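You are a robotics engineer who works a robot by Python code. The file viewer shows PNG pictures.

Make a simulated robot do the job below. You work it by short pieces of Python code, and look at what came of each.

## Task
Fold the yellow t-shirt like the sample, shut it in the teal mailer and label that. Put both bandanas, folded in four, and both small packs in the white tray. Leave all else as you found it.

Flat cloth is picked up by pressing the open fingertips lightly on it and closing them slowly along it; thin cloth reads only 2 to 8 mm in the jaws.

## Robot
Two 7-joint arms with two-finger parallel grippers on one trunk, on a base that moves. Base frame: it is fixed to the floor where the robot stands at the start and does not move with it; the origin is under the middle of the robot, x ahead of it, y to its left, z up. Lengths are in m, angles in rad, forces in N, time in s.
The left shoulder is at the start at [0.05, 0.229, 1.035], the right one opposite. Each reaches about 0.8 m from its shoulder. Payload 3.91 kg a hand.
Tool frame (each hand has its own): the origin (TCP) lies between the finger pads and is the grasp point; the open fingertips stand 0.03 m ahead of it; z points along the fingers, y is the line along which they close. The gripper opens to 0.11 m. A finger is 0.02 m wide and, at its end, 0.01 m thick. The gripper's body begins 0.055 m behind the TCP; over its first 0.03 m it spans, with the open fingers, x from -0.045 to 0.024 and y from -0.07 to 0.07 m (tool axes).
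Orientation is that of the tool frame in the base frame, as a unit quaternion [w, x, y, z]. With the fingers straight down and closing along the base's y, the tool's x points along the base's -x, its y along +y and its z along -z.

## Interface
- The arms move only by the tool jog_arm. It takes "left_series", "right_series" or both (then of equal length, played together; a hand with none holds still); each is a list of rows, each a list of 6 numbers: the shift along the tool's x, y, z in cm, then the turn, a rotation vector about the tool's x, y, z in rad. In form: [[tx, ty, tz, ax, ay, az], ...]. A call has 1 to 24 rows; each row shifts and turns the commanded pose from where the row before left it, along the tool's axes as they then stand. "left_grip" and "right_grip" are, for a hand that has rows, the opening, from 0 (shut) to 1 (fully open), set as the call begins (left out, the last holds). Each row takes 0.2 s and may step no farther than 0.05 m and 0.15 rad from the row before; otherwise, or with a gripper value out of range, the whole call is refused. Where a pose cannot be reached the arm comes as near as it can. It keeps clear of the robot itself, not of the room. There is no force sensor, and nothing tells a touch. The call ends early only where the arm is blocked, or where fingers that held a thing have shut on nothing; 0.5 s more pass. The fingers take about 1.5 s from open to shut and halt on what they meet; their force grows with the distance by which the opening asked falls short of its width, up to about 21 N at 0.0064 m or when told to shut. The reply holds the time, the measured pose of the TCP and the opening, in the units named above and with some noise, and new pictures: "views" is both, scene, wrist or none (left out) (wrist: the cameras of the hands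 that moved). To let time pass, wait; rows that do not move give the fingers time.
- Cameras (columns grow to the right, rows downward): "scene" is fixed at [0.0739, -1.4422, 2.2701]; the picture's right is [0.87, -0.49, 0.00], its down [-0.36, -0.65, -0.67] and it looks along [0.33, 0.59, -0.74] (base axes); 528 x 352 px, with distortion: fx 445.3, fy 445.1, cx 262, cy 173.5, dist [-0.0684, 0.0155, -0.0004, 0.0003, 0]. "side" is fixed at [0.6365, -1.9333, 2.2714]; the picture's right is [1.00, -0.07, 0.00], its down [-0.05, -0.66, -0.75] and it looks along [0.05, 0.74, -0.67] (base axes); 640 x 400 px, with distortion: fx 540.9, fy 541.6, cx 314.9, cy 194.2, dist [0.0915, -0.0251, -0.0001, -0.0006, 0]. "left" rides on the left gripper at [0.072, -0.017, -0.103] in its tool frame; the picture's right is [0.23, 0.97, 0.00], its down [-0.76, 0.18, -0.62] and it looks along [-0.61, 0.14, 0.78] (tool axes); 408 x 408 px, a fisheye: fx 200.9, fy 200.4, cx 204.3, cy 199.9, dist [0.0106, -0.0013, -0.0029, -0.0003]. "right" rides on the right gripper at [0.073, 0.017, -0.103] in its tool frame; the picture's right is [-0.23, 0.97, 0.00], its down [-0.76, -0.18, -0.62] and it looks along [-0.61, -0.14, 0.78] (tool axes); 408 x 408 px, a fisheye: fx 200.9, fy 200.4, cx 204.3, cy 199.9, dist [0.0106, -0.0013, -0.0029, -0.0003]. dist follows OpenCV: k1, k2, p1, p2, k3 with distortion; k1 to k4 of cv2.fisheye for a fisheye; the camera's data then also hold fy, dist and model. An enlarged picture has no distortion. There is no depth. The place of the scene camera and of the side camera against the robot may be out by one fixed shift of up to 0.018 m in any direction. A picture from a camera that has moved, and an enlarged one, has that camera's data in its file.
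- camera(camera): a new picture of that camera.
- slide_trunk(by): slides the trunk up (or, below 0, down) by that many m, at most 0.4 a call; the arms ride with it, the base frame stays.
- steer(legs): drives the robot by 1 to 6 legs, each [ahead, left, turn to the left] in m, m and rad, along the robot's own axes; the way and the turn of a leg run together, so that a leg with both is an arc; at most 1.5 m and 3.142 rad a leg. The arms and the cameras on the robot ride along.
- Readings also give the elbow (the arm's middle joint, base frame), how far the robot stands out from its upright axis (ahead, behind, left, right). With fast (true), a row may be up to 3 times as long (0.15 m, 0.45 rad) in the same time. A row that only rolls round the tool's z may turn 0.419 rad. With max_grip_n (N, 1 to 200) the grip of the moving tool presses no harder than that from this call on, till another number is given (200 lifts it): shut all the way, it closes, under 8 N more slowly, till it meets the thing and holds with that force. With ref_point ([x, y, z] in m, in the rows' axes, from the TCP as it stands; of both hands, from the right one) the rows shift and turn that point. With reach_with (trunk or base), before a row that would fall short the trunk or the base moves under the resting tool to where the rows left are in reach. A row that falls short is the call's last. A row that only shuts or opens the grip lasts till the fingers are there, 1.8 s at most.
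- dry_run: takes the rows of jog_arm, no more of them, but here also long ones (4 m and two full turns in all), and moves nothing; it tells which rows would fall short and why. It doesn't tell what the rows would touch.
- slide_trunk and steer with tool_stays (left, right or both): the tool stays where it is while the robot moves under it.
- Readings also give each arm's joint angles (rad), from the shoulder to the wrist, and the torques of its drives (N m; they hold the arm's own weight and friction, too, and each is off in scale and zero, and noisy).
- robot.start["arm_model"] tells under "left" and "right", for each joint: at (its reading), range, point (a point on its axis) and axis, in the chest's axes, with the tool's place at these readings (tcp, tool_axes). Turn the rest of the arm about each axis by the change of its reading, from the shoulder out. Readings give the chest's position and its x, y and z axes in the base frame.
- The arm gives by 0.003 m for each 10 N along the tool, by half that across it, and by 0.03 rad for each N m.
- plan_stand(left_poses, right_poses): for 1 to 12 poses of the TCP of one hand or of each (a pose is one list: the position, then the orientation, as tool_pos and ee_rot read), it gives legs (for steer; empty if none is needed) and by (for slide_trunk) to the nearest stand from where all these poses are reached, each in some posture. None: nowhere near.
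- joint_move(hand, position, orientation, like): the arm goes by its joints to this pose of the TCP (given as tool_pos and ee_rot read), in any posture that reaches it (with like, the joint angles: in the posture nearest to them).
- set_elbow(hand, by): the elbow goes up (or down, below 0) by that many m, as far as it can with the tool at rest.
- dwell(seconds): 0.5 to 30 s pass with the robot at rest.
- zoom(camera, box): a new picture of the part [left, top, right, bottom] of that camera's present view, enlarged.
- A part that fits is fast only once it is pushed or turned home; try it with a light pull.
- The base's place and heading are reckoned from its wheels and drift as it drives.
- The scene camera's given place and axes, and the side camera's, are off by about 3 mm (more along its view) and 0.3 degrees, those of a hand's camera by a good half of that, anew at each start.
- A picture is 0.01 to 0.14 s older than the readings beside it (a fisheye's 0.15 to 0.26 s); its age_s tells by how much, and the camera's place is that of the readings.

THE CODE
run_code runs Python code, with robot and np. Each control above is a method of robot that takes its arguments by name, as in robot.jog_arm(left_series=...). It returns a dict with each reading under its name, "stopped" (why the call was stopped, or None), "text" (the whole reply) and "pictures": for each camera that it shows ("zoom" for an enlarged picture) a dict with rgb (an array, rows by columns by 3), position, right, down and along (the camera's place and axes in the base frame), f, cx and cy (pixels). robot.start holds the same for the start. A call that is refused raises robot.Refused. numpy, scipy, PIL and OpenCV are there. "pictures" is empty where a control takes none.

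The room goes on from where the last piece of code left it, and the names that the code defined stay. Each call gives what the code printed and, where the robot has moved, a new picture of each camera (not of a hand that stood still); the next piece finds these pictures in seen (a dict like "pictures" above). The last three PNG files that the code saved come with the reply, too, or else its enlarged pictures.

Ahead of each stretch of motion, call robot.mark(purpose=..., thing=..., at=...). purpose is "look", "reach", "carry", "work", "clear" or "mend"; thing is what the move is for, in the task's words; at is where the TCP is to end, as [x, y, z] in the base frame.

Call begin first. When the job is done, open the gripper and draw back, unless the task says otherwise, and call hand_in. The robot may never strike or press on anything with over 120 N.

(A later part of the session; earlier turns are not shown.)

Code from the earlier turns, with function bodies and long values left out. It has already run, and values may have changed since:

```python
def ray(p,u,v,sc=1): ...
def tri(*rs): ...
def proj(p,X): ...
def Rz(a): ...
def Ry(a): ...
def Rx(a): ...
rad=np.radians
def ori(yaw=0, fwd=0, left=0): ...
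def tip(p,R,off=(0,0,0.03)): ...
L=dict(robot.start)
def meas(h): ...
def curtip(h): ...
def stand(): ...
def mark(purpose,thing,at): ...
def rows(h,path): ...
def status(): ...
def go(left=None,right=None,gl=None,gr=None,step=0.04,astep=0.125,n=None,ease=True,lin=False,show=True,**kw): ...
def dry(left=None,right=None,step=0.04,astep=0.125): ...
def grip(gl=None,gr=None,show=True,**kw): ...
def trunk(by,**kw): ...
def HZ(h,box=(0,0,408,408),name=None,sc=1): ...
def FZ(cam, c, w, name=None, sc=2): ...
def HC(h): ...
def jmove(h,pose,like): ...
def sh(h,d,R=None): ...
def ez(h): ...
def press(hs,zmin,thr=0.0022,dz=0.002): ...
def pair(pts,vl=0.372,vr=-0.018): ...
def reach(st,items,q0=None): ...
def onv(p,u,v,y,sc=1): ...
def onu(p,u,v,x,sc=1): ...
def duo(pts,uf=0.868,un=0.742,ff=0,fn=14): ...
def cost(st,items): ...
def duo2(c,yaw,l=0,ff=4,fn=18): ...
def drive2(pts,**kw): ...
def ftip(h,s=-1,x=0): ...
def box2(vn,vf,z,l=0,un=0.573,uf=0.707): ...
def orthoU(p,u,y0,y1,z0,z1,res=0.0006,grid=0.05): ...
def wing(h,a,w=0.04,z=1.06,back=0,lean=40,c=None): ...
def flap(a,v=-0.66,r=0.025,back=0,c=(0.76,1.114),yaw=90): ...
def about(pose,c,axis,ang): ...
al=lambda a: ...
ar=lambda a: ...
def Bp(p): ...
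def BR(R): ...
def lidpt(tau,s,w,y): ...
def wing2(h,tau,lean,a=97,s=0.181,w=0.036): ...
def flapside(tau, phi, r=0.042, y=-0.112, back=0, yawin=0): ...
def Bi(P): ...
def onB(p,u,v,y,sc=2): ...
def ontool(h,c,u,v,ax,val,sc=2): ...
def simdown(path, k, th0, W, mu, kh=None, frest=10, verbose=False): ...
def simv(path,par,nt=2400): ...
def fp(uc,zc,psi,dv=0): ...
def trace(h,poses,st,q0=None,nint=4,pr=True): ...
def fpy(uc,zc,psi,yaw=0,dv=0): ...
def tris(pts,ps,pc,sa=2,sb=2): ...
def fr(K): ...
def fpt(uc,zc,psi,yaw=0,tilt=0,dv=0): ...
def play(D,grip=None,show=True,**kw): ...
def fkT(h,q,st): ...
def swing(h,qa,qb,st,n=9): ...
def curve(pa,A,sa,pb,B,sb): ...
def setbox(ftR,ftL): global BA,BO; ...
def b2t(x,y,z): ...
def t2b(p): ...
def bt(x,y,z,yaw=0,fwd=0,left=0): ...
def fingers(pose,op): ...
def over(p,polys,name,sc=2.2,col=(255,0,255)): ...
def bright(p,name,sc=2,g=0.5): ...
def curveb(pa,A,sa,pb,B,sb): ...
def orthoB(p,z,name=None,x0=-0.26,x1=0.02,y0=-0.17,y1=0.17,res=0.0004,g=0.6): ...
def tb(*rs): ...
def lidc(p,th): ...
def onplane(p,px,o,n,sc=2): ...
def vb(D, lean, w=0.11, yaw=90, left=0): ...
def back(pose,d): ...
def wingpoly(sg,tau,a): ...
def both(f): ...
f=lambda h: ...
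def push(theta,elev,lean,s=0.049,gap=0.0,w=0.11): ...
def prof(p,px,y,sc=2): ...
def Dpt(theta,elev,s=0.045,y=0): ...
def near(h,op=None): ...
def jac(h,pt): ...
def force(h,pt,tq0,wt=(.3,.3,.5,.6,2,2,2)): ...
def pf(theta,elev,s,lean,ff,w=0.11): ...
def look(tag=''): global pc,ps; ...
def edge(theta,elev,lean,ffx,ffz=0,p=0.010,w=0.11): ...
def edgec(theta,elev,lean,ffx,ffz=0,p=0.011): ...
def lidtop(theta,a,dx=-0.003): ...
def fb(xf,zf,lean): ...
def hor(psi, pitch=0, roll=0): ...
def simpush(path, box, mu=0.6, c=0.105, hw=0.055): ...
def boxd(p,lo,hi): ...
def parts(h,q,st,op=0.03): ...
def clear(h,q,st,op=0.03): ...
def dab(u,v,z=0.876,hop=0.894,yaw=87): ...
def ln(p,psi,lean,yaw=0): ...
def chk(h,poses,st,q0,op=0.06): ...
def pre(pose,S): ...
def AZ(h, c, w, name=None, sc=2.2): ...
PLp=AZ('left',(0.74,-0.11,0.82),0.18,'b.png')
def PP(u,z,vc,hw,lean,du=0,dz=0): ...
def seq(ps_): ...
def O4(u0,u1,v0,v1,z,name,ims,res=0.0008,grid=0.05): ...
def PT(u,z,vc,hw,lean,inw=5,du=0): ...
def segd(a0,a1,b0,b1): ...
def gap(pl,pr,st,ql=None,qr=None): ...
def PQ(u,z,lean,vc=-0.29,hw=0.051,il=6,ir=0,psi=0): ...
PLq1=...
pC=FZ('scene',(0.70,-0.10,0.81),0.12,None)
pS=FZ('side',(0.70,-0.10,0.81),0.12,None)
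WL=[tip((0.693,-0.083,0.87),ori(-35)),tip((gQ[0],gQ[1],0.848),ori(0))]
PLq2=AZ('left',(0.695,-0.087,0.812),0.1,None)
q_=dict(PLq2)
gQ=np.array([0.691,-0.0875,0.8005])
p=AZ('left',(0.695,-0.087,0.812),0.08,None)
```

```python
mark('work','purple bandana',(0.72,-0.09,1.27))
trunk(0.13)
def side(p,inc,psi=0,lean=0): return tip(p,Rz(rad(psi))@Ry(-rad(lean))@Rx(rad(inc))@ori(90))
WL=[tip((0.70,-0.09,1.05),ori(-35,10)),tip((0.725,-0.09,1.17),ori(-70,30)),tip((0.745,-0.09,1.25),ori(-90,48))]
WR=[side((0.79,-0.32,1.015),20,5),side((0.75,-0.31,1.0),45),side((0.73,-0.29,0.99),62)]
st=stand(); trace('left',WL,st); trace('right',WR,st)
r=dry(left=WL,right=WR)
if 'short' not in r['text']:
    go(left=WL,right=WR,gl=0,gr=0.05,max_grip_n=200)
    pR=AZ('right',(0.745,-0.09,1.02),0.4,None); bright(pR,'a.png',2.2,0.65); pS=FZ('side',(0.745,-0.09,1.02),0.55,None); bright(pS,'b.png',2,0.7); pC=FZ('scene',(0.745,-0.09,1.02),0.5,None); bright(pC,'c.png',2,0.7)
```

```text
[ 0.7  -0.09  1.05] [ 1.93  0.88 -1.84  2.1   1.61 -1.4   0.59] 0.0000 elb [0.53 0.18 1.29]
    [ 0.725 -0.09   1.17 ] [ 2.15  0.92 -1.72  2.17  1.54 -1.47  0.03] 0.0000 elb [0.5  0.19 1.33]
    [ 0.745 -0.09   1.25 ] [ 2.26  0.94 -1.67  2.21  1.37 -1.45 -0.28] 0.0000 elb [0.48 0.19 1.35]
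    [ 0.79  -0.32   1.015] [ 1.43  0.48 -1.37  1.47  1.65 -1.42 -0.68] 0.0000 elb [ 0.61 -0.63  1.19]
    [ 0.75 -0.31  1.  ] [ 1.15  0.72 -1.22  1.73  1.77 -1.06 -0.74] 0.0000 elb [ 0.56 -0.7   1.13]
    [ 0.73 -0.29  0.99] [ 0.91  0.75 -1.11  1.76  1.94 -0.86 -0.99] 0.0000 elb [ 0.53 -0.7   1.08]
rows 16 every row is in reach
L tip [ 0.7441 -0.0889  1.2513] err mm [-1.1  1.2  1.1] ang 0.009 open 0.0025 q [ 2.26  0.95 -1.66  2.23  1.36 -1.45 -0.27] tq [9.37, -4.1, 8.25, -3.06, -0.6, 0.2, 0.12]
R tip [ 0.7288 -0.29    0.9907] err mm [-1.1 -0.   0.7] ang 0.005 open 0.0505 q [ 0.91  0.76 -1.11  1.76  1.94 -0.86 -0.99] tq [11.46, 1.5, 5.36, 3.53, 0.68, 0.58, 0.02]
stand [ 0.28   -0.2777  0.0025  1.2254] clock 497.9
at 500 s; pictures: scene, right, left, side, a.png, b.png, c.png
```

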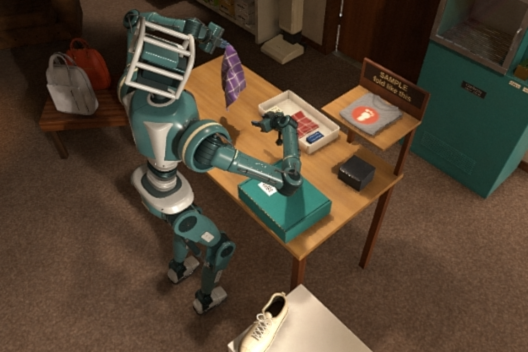

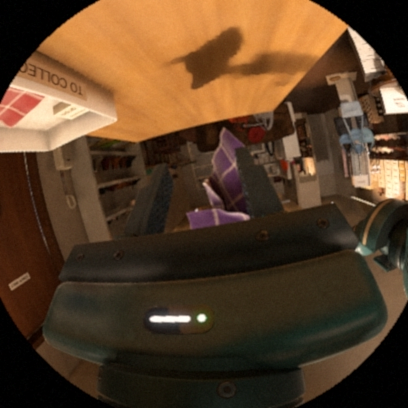

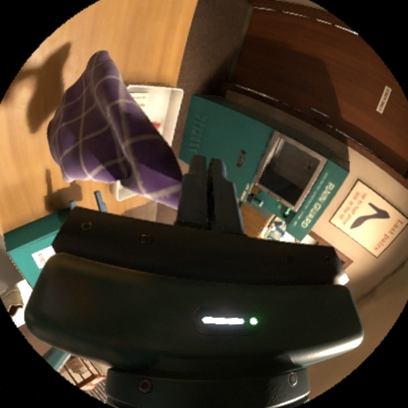

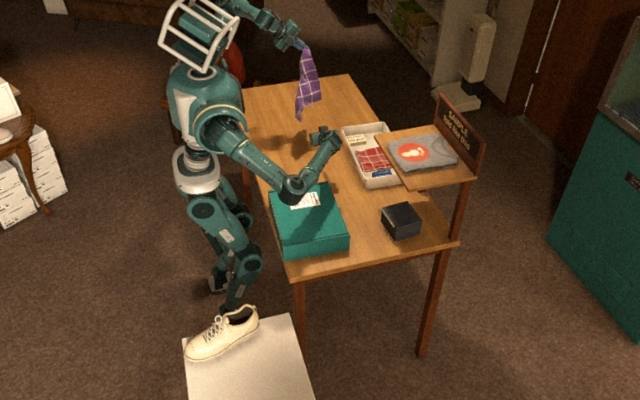

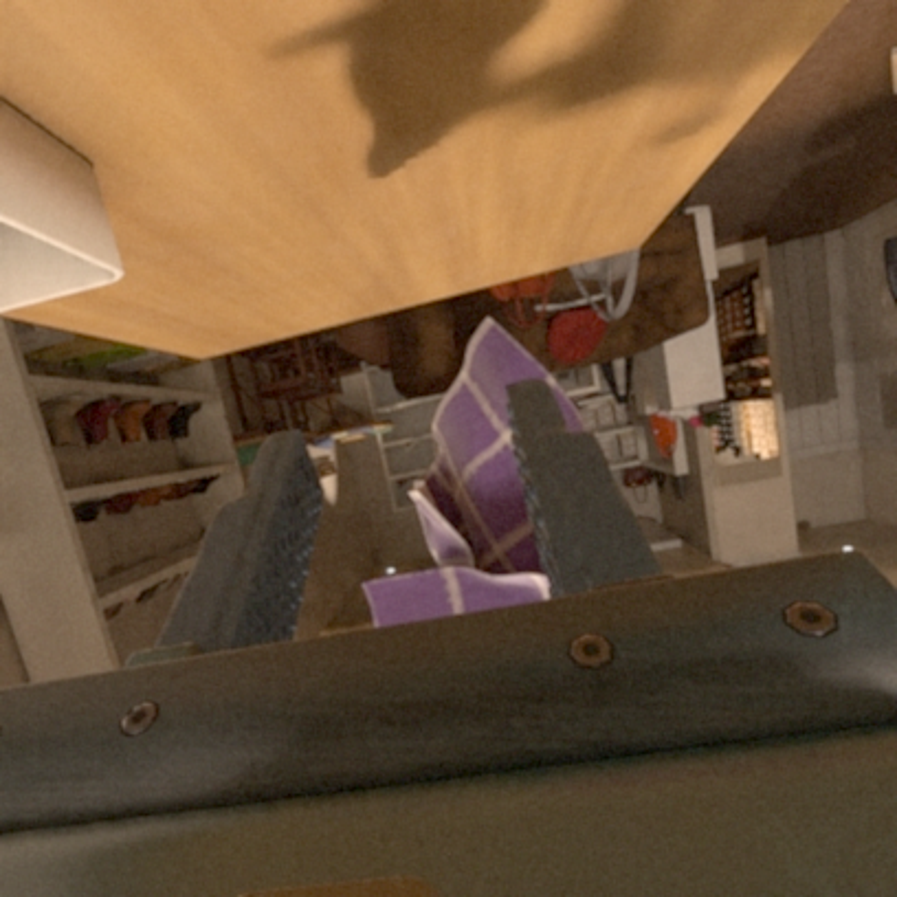

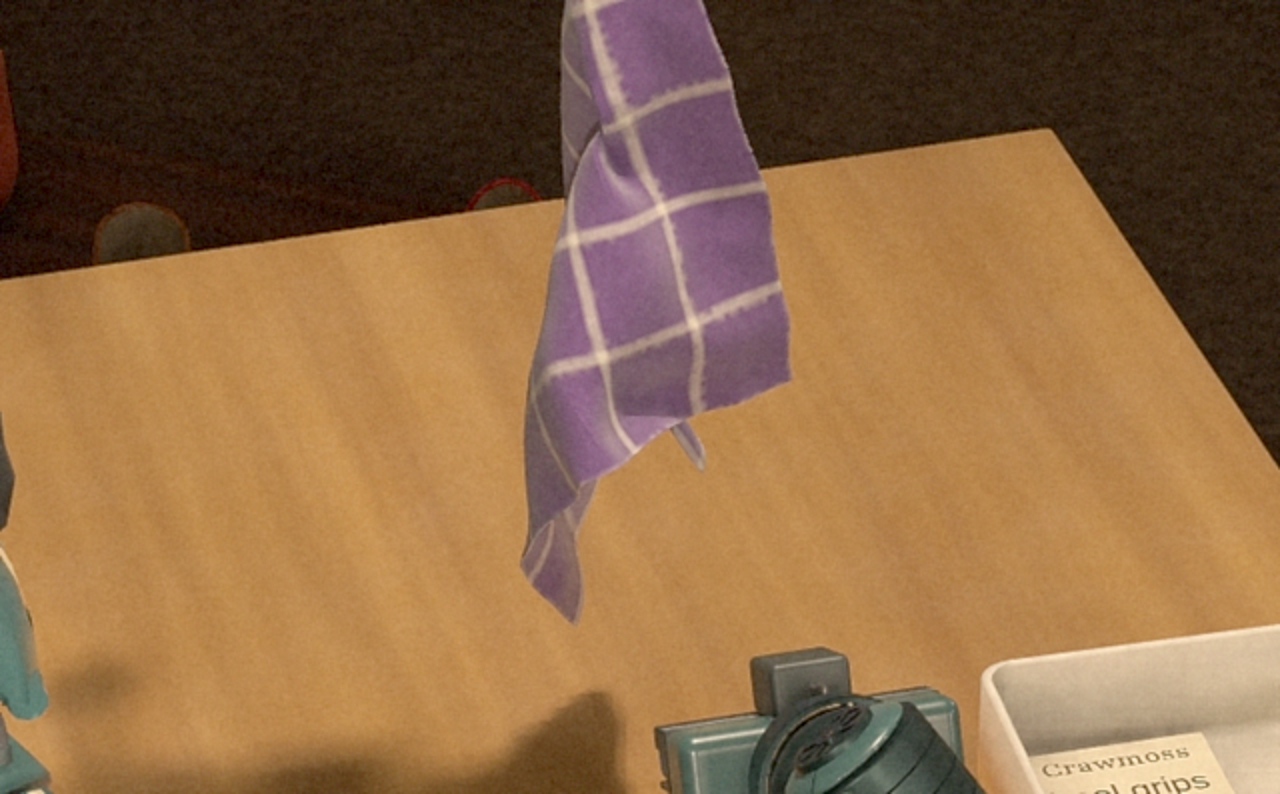

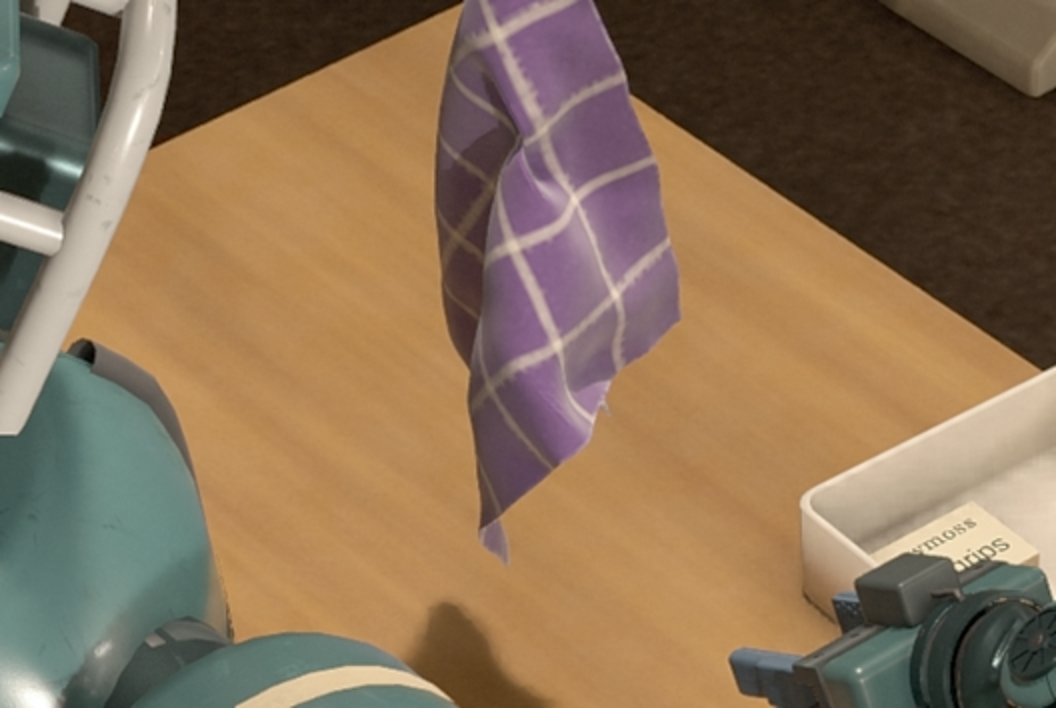

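```python
KN=tris({'NN':((790,379),(679,320)),'NN-1up':((780,287),(668,243)),'NN-2up':((765,186),(654,160)),'NN-1in':((695,413),(621,367)),'WW':((703,468),(607,411)),'P':((575,622),(506,563))},pS,pC)
pL=HZ('left',(30,30,230,230),None); bright(pL,'a.png',2.2,0.55); pS2=FZ('side',(0.745,-0.09,1.2),0.25,None); bright(pS2,'b.png',1.6,0.7)
pR2=AZ('right',KN['WW'],0.15,None); bright(pR2,'c.png',2,0.65)
```

```text
NN [ 0.7955 -0.1396  1.0466] 0.0021
NN-1up [ 0.7912 -0.1388  1.0908] 0.0018
NN-2up [ 0.7843 -0.1395  1.139 ] 0.0018
NN-1in [ 0.7521 -0.15    1.0457] 0.0006
WW [ 0.7627 -0.1242  1.0007] 0.0011
P [ 0.7113 -0.1054  0.9226] 0.0009
at 500 s; pictures: a.png, b.png, c.png
```

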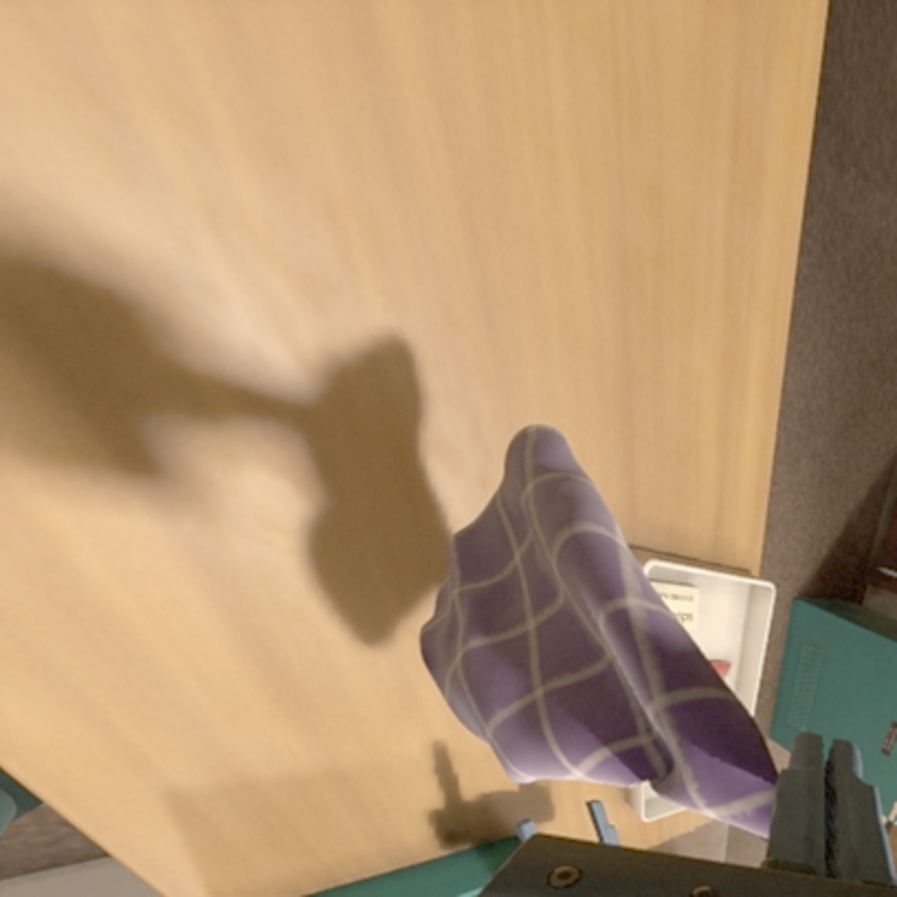

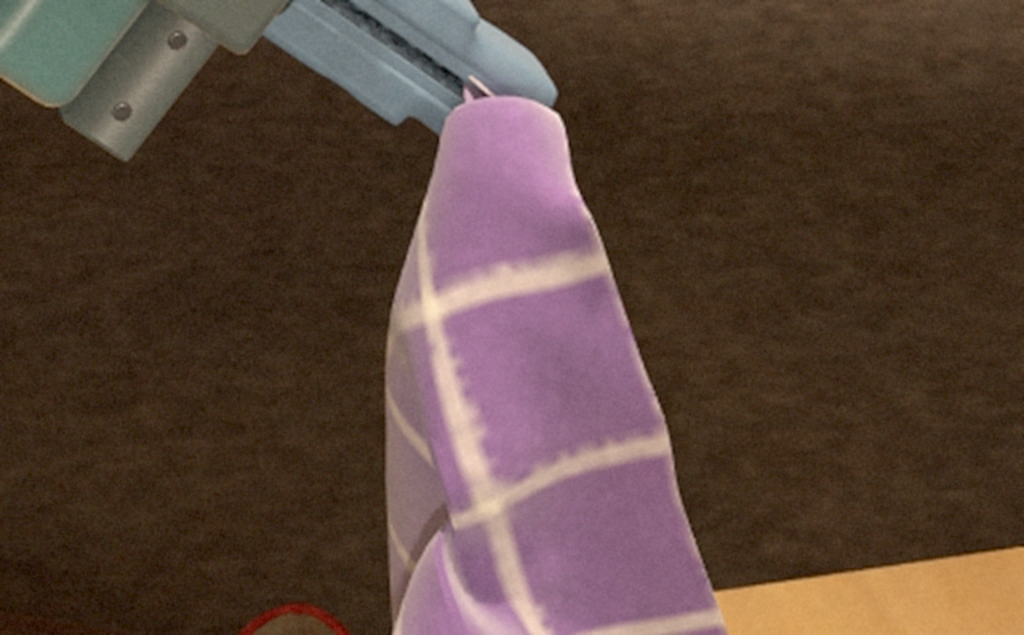

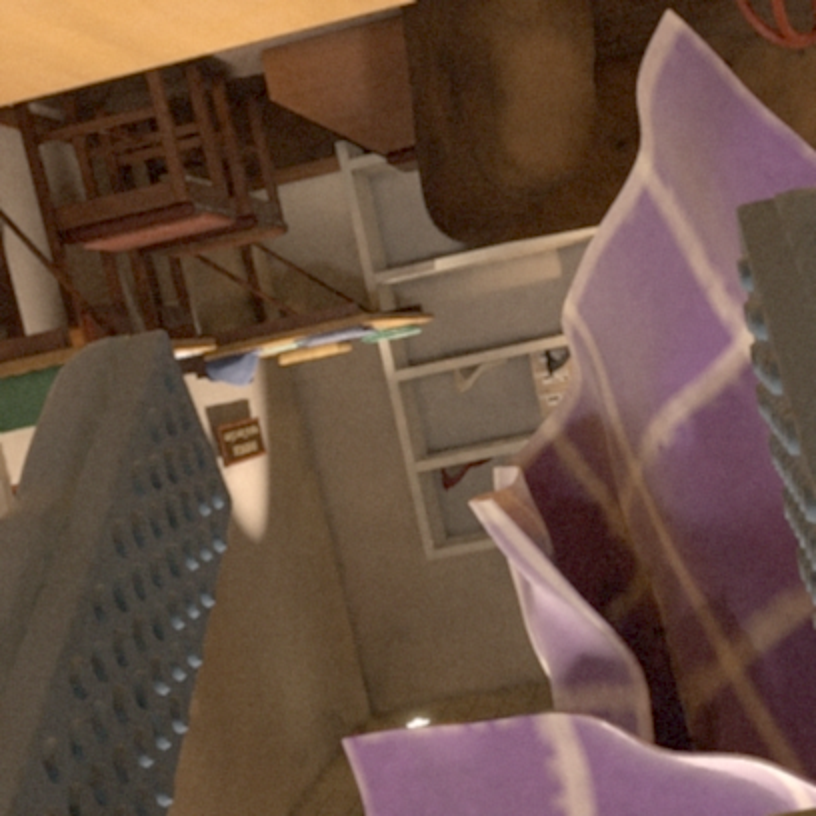

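```python
def horR(p,roll=0,pitch=0,psi=0): return tip(p,Rz(rad(psi))@Rx(rad(90-pitch))@Ry(0)@ori(90)@Rz(rad(roll)))
for rl in (20,-20): print(rl,horR((0,0,0),rl)[1].round(2).T)
def rollfor(sign):
    return 20 if np.sign(horR((0,0,0),20)[1][0,1]*horR((0,0,0),20)[1][2,1])==sign else -20
RL=rollfor(1)
WR=[horR((0.745,-0.23,1.002),RL/2,14),horR((0.757,-0.168,1.012),RL,5)]
trace('right',WR,stand()); r=dry(right=WR)
if 'short' not in r['text']:
    mark('reach','purple bandana',(0.757,-0.13,1.012))
    go(right=WR,gr=0.04,step=0.03)
    pR3=AZ('right',KN['WW'],0.11,None); bright(pR3,'a.png',2.2,0.65); pS=FZ('side',(0.755,-0.12,1.01),0.15,None); bright(pS,'b.png',2,0.7); pC=FZ('scene',(0.755,-0.12,1.01),0.15,None); bright(pC,'c.png',2,0.7)
```

```text
20 [[-0.34 -0.   -0.94]
 [-0.94  0.    0.34]
 [ 0.    1.   -0.  ]]
-20 [[ 0.34 -0.   -0.94]
 [-0.94 -0.   -0.34]
 [ 0.    1.   -0.  ]]
    [ 0.745 -0.23   1.002] [ 0.78  0.55 -1.    1.61  2.05 -0.81 -1.37] 0.0000 elb [ 0.53 -0.65  1.04]
    [ 0.757 -0.168  1.012] [ 0.73  0.33 -0.93  1.45  2.08 -0.8  -1.67] 0.0000 elb [ 0.54 -0.59  1.01]
rows 6 every row is in reach
L tip [ 0.744  -0.0891  1.2508] err mm [-1.1  0.9  0.6] ang 0.008 open 0.0025 q [ 2.26  0.95 -1.66  2.23  1.36 -1.45 -0.26] tq [9.59, -3.07, 7.94, -3.77, -0.64, 0.11, -0.04]
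R tip [ 0.7565 -0.1682  1.0127] err mm [-0.5 -0.2  0.8] ang 0.004 open 0.0403 q [ 0.73  0.34 -0.93  1.46  2.08 -0.79 -1.66] tq [12.16, -2.24, 3.67, 5.26, 0.69, 0.14, 0.03]
stand [ 0.28   -0.2777  0.0025  1.226 ] clock 501.8
at 502 s; pictures: scene, right, side, a.png, b.png, c.png
```

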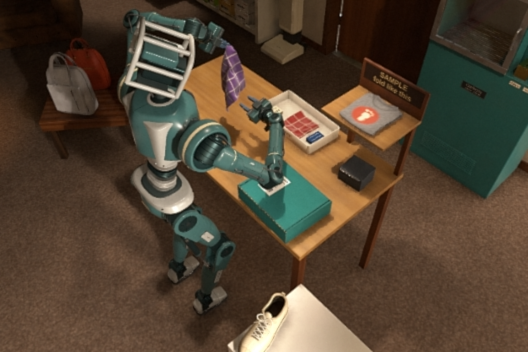

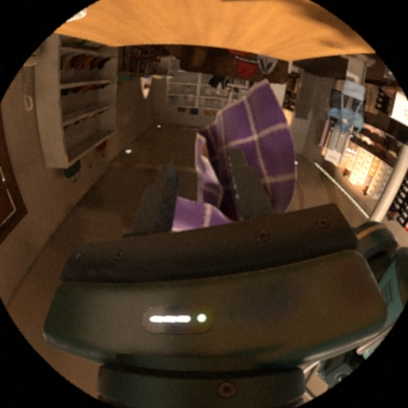

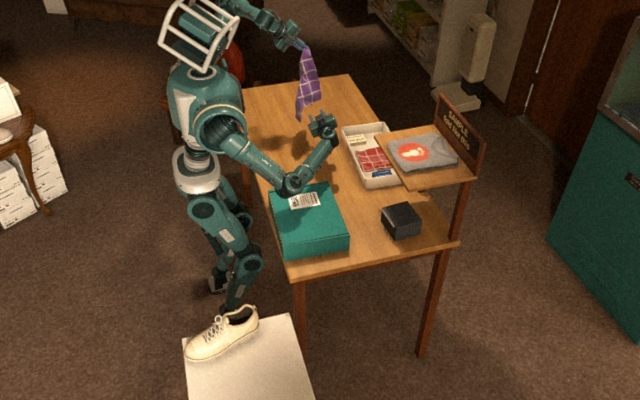

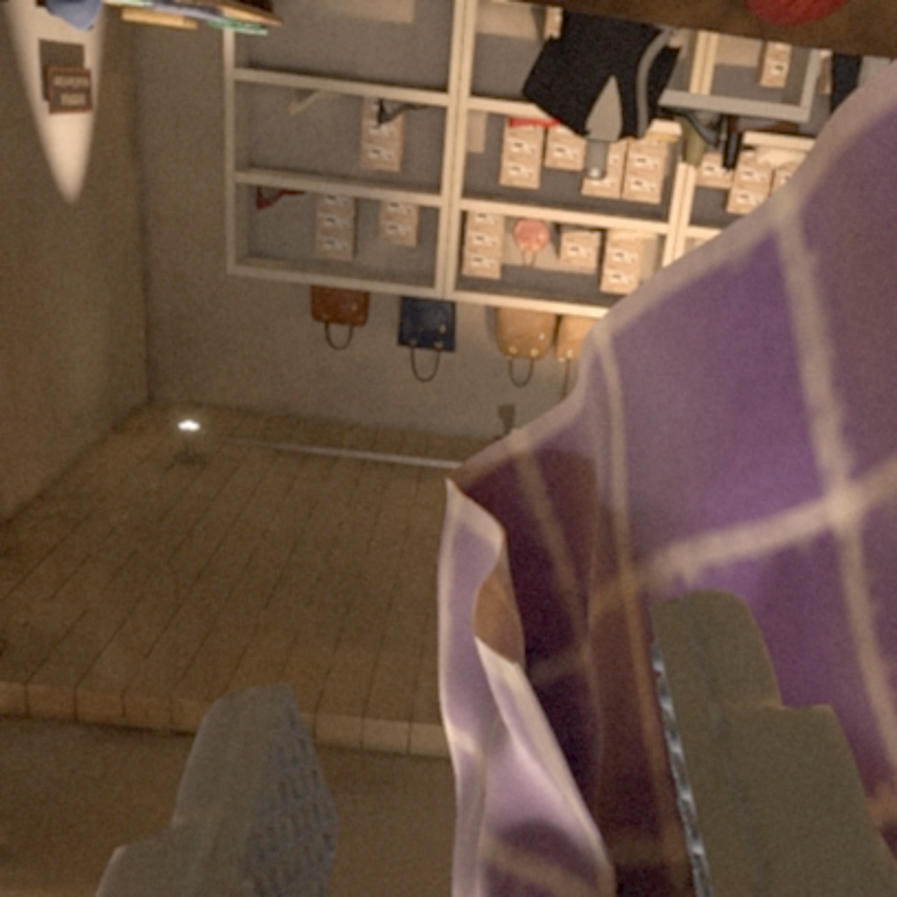

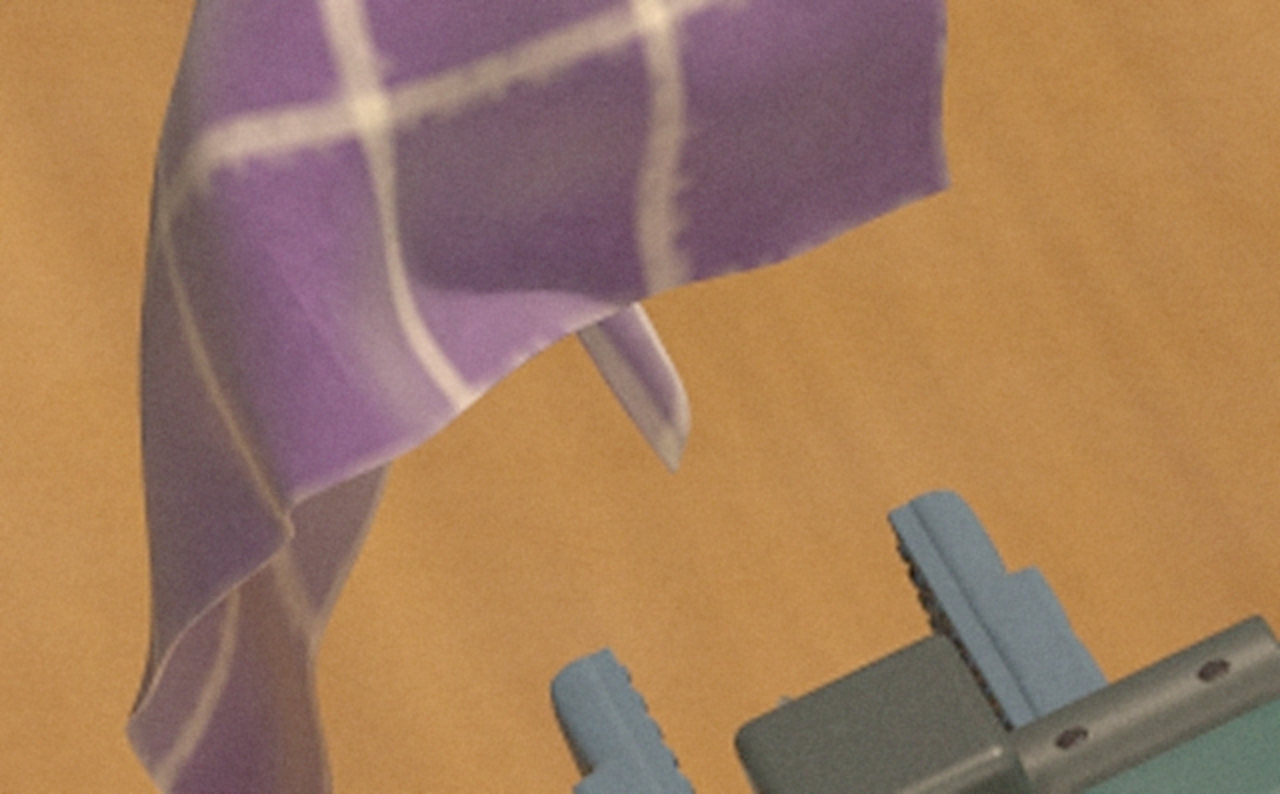

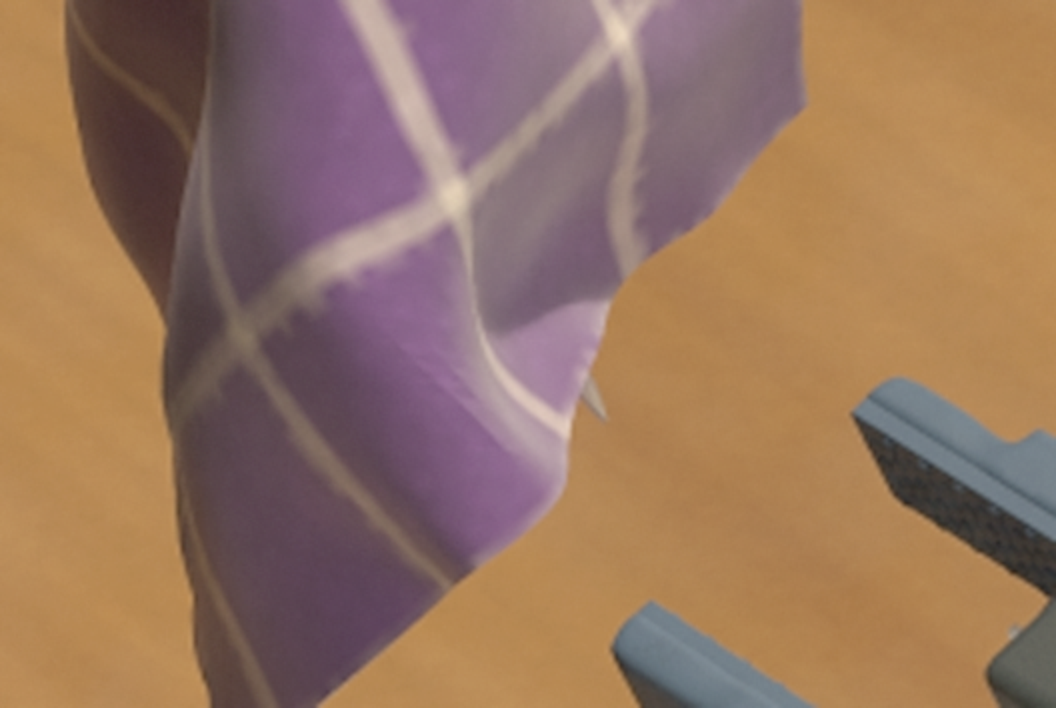

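```python
print('WW',tri(ray(pR3,476,640,2.2),ray(pS,675,470,2),ray(pC,606,420,2)),tri(ray(pR3,476,640,2.2),ray(pR2,470,502,2)))
print('Qedge',tri(ray(pR3,606,865,2.2),ray(pR2,642,682,2)))
print('2nd a',tri(ray(pR3,503,535,2.2),ray(pR2,497,492,2)),'2nd b',tri(ray(pR3,447,480,2.2),ray(pR2,497,467,2)))
p,R=meas('right')
for s in (-1,1):
    c=p+R@np.array([-0.01,s*0.02,0.03]); print(c.round(4),((proj(pS,c)[0]+.5)*2-.5).round(0),((proj(pC,c)[0]+.5)*2-.5).round(0))
```

```text
WW (array([ 0.7554, -0.1406,  1.0115]), np.float64(0.0037)) (array([ 0.7566, -0.125 ,  1.0181]), np.float64(0.0017))
Qedge (array([ 0.7301, -0.1127,  1.0615]), np.float64(0.0005))
2nd a (array([ 0.7546, -0.0717,  1.0198]), np.float64(0.0016)) 2nd b (array([ 0.762 , -0.0275,  1.0198]), np.float64(0.0028))
[ 0.7719 -0.1667  1.0288] [855. 439.] [813. 353.]
[ 0.7342 -0.168   1.0153] [590. 572.] [624. 536.]
at 502 s; pictures: none, as the robot has not moved
```

```python
RL=np.sign(RL)*25
go(right=[horR((0.753,-0.135,1.027),RL,2),horR((0.752,-0.098,1.029),RL,0)],step=0.018,show=False)
p=AZ('right',curtip('right'),0.08,None); bright(p,'a.png',1.8,0.65)
grip(gr=0,max_grip_n=200)
p=AZ('right',curtip('right'),0.08,None); bright(p,'b.png',1.8,0.65)
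```

```text
L tip [ 0.744  -0.089   1.2509] err mm [-1.1  1.   0.7] ang 0.008 open 0.0025 q [ 2.26  0.95 -1.66  2.23  1.36 -1.45 -0.26] tq [9.23, -3.55, 7.88, -3.22, -0.58, 0.13, -0.02]
R tip [ 0.7516 -0.0974  1.03  ] err mm [-0.4  0.6  1.2] ang 0.006 open 0.0019 q [ 0.73  0.16 -0.95  1.37  2.06 -0.72 -1.78] tq [11.97, -3.9, 3.15, 5.84, 0.65, 0.18, 0.04]
stand [ 0.28   -0.2777  0.0025  1.2257] clock 504.3
at 504 s; pictures: scene, right, side, a.png, b.png
```

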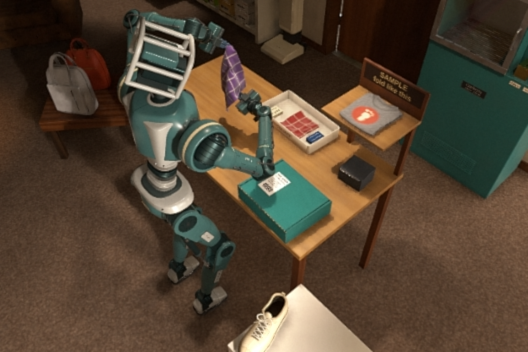

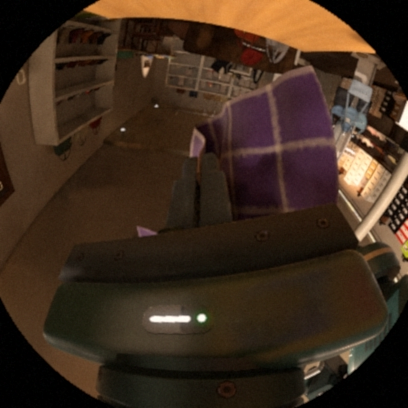

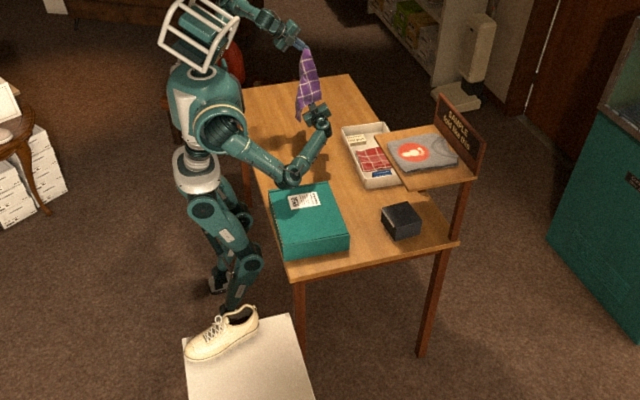

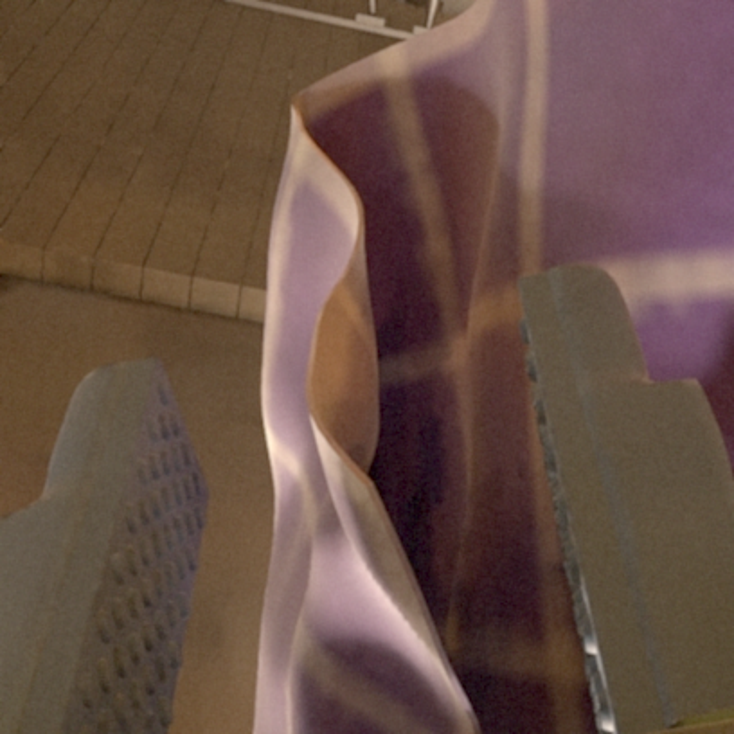

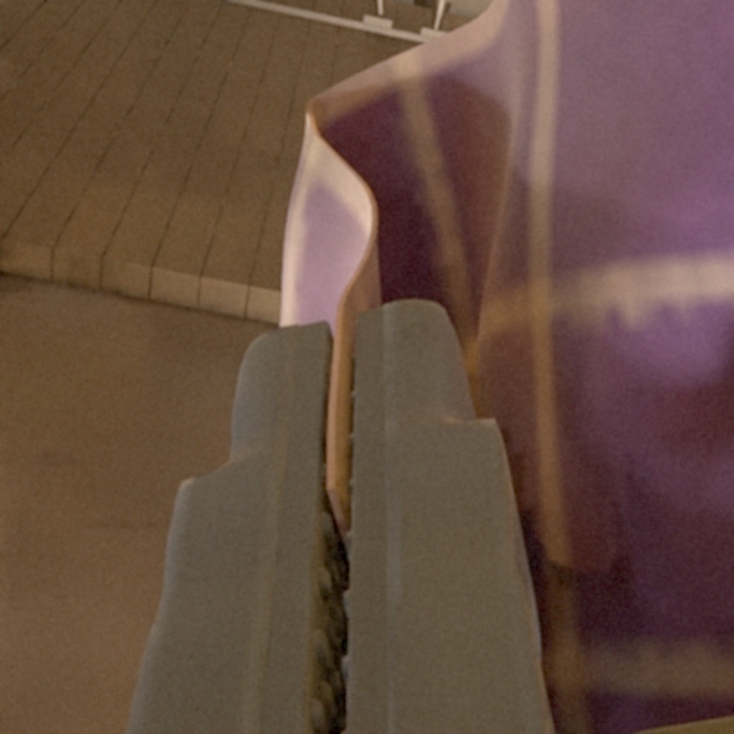

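```python
mark('mend','purple bandana',(0.70,-0.15,1.07))
go(right=[horR((0.752,-0.115,1.028),RL,0),horR((0.752,-0.19,1.03),RL,0)],gr=0.044,step=0.025,show=False)
WL=[tip((0.745,-0.09,1.25),Rz(rad(-45))@ori(-90,48)),tip((0.745,-0.09,1.25),Rz(rad(-90))@ori(-90,48))]
WR=[horR((0.735,-0.21,1.05),RL/2,0,5),horR((0.708,-0.195,1.07),0,0,10)]
st=stand(); trace('left',WL,st); trace('right',WR,st)
r=dry(left=WL,right=WR)
if 'short' not in r['text']:
    go(left=WL,right=WR)
    pR3=AZ('right',(0.695,-0.14,1.06),0.16,None); bright(pR3,'a.png',2.2,0.65); pS=FZ('side',(0.72,-0.12,1.08),0.3,None); bright(pS,'b.png',2,0.7); pC=FZ('scene',(0.72,-0.12,1.08),0.3,None); bright(pC,'c.png',2,0.7)
```

```text
[ 0.745 -0.09   1.25 ] [ 2.08  1.21 -1.55  2.04  1.87 -1.08 -1.44] 0.0000 elb [0.44 0.23 1.29]
    [ 0.745 -0.09   1.25 ] [ 1.86  1.01 -1.42  1.54  2.4  -1.46 -2.47] 0.0000 elb [0.5  0.2  1.28]
    [ 0.735 -0.21   1.05 ] [ 0.7   0.43 -0.85  1.54  2.23 -0.92 -1.58] 0.0000 elb [ 0.53 -0.62  1.01]
    [ 0.708 -0.195  1.07 ] [ 0.76  0.44 -0.92  1.6   2.27 -0.92 -1.33] 0.0000 elb [ 0.54 -0.62  1.03]
rows 14 every row is in reach
L tip [ 0.7439 -0.0894  1.2514] err mm [-1.3  0.7  1.2] ang 0.009 open 0.0025 q [ 1.88  1.03 -1.46  1.56  2.42 -1.44 -2.48] tq [12.84, -2.22, 8.87, 0.04, 0.41, 0.64, 0.06]
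R tip [ 0.7075 -0.1955  1.072 ] err mm [-0.6 -0.5  2.1] ang 0.006 open 0.0434 q [ 0.76  0.45 -0.92  1.62  2.26 -0.91 -1.31] tq [11.88, -0.69, 3.91, 5.08, 0.69, 0.31, 0.09]
stand [ 0.28   -0.2777  0.0025  1.2255] clock 509.5
at 511 s; pictures: scene, right, left, side, a.png, b.png, c.png
```

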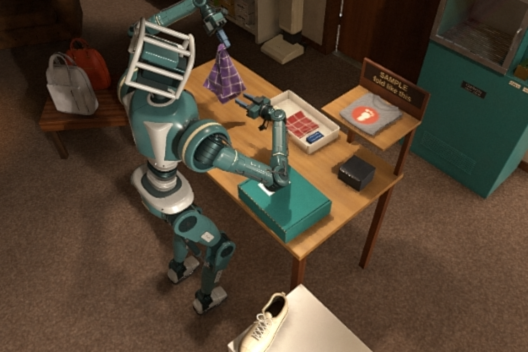

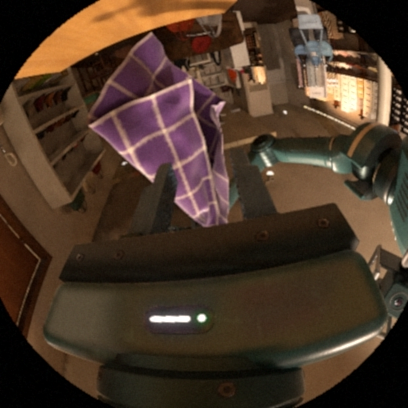

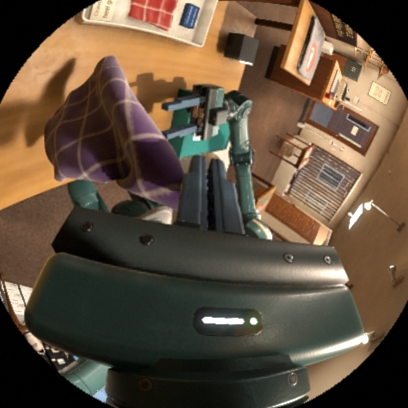

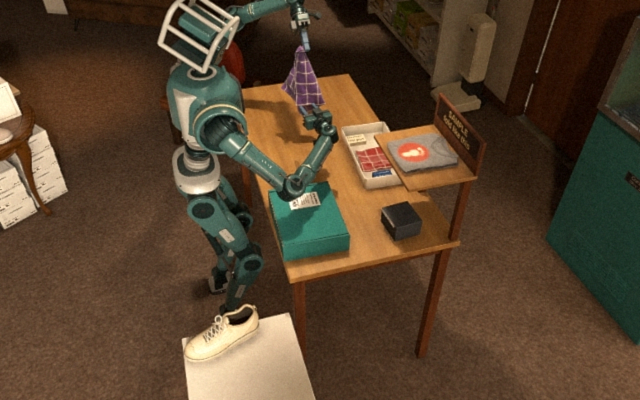

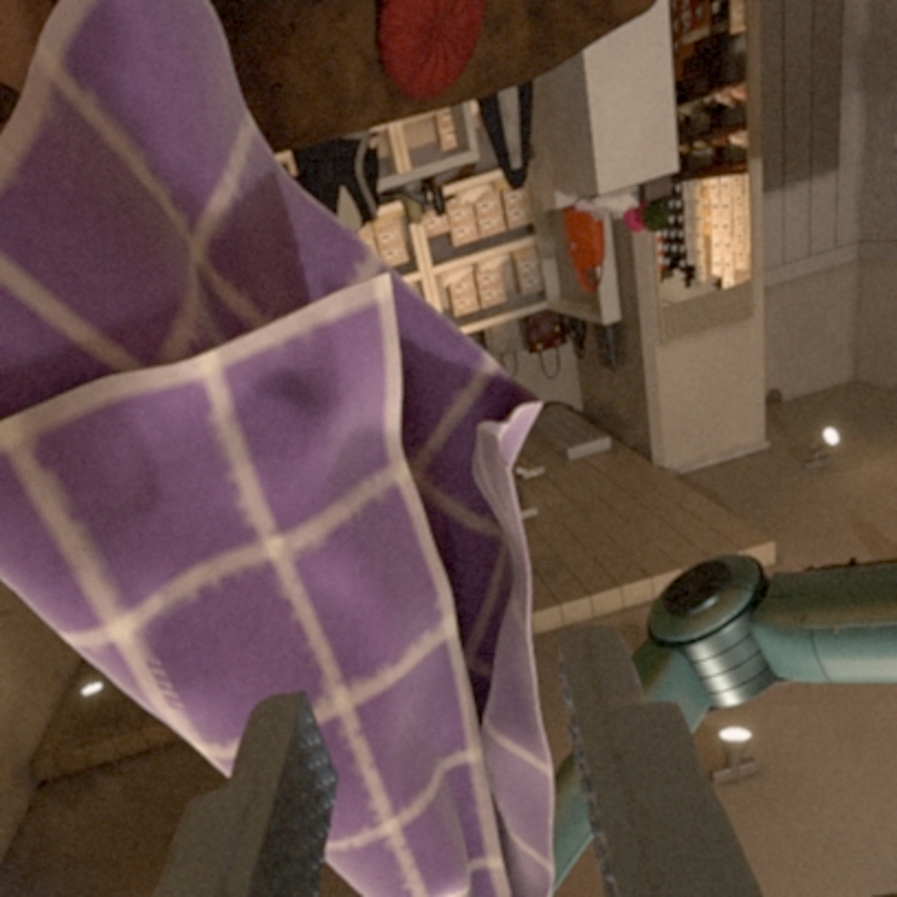

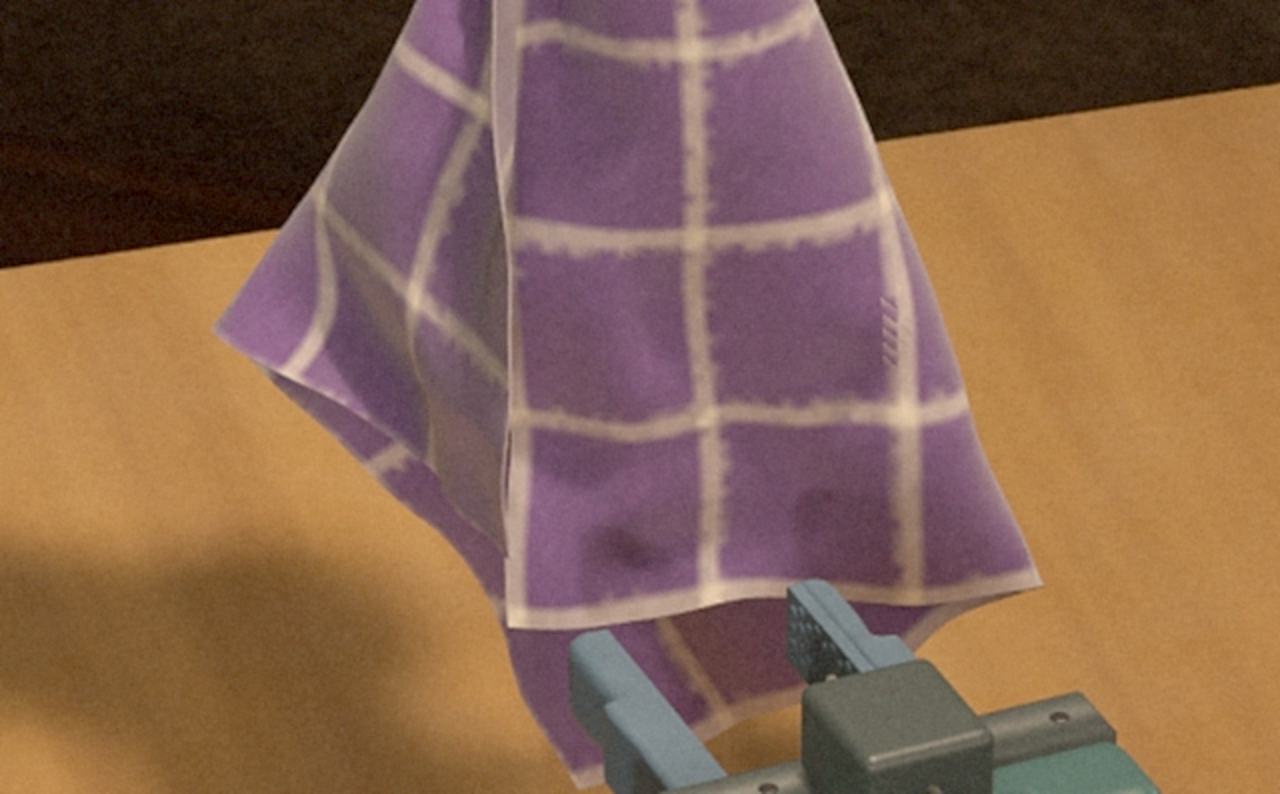

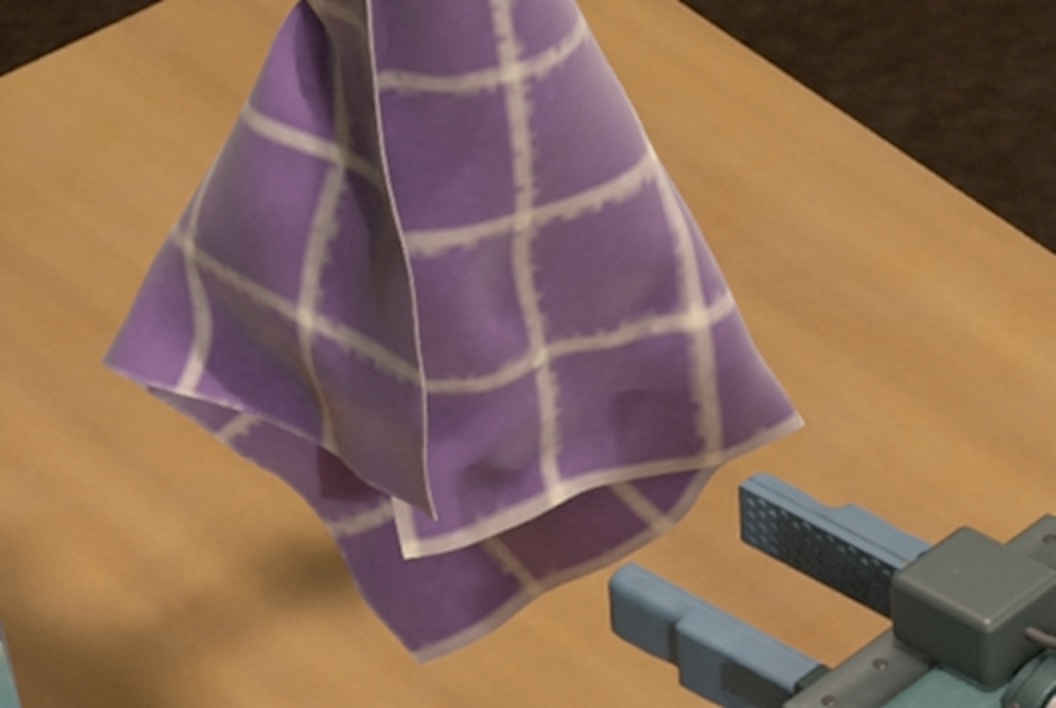

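```python
status()
```

```text
L tip [ 0.7439 -0.0894  1.2514] err mm [-1.3  0.7  1.2] ang 0.009 open 0.0025 q [ 1.88  1.03 -1.46  1.56  2.42 -1.44 -2.48] tq [12.84, -2.22, 8.87, 0.04, 0.41, 0.64, 0.06]
R tip [ 0.7075 -0.1955  1.072 ] err mm [-0.6 -0.5  2.1] ang 0.006 open 0.0434 q [ 0.76  0.45 -0.92  1.62  2.26 -0.91 -1.31] tq [11.88, -0.69, 3.91, 5.08, 0.69, 0.31, 0.09]
stand [ 0.28   -0.2777  0.0025  1.2255] clock 509.5
at 511 s; pictures: none, as the robot has not moved
```

```python
pS=FZ('scene',(0.72,-0.13,1.08),0.4,'a.png')
pC=FZ('side',(0.72,-0.13,1.08),0.4,'b.png')
pR=AZ('right',(0.71,-0.13,1.07),0.25,'c.png')
print(pS['rgb'].shape,pC['rgb'].shape,pR['rgb'].shape)
```

```text
(354, 528, 3) (397, 640, 3) (408, 408, 3)
at 511 s; pictures: a.png, b.png, c.png
```

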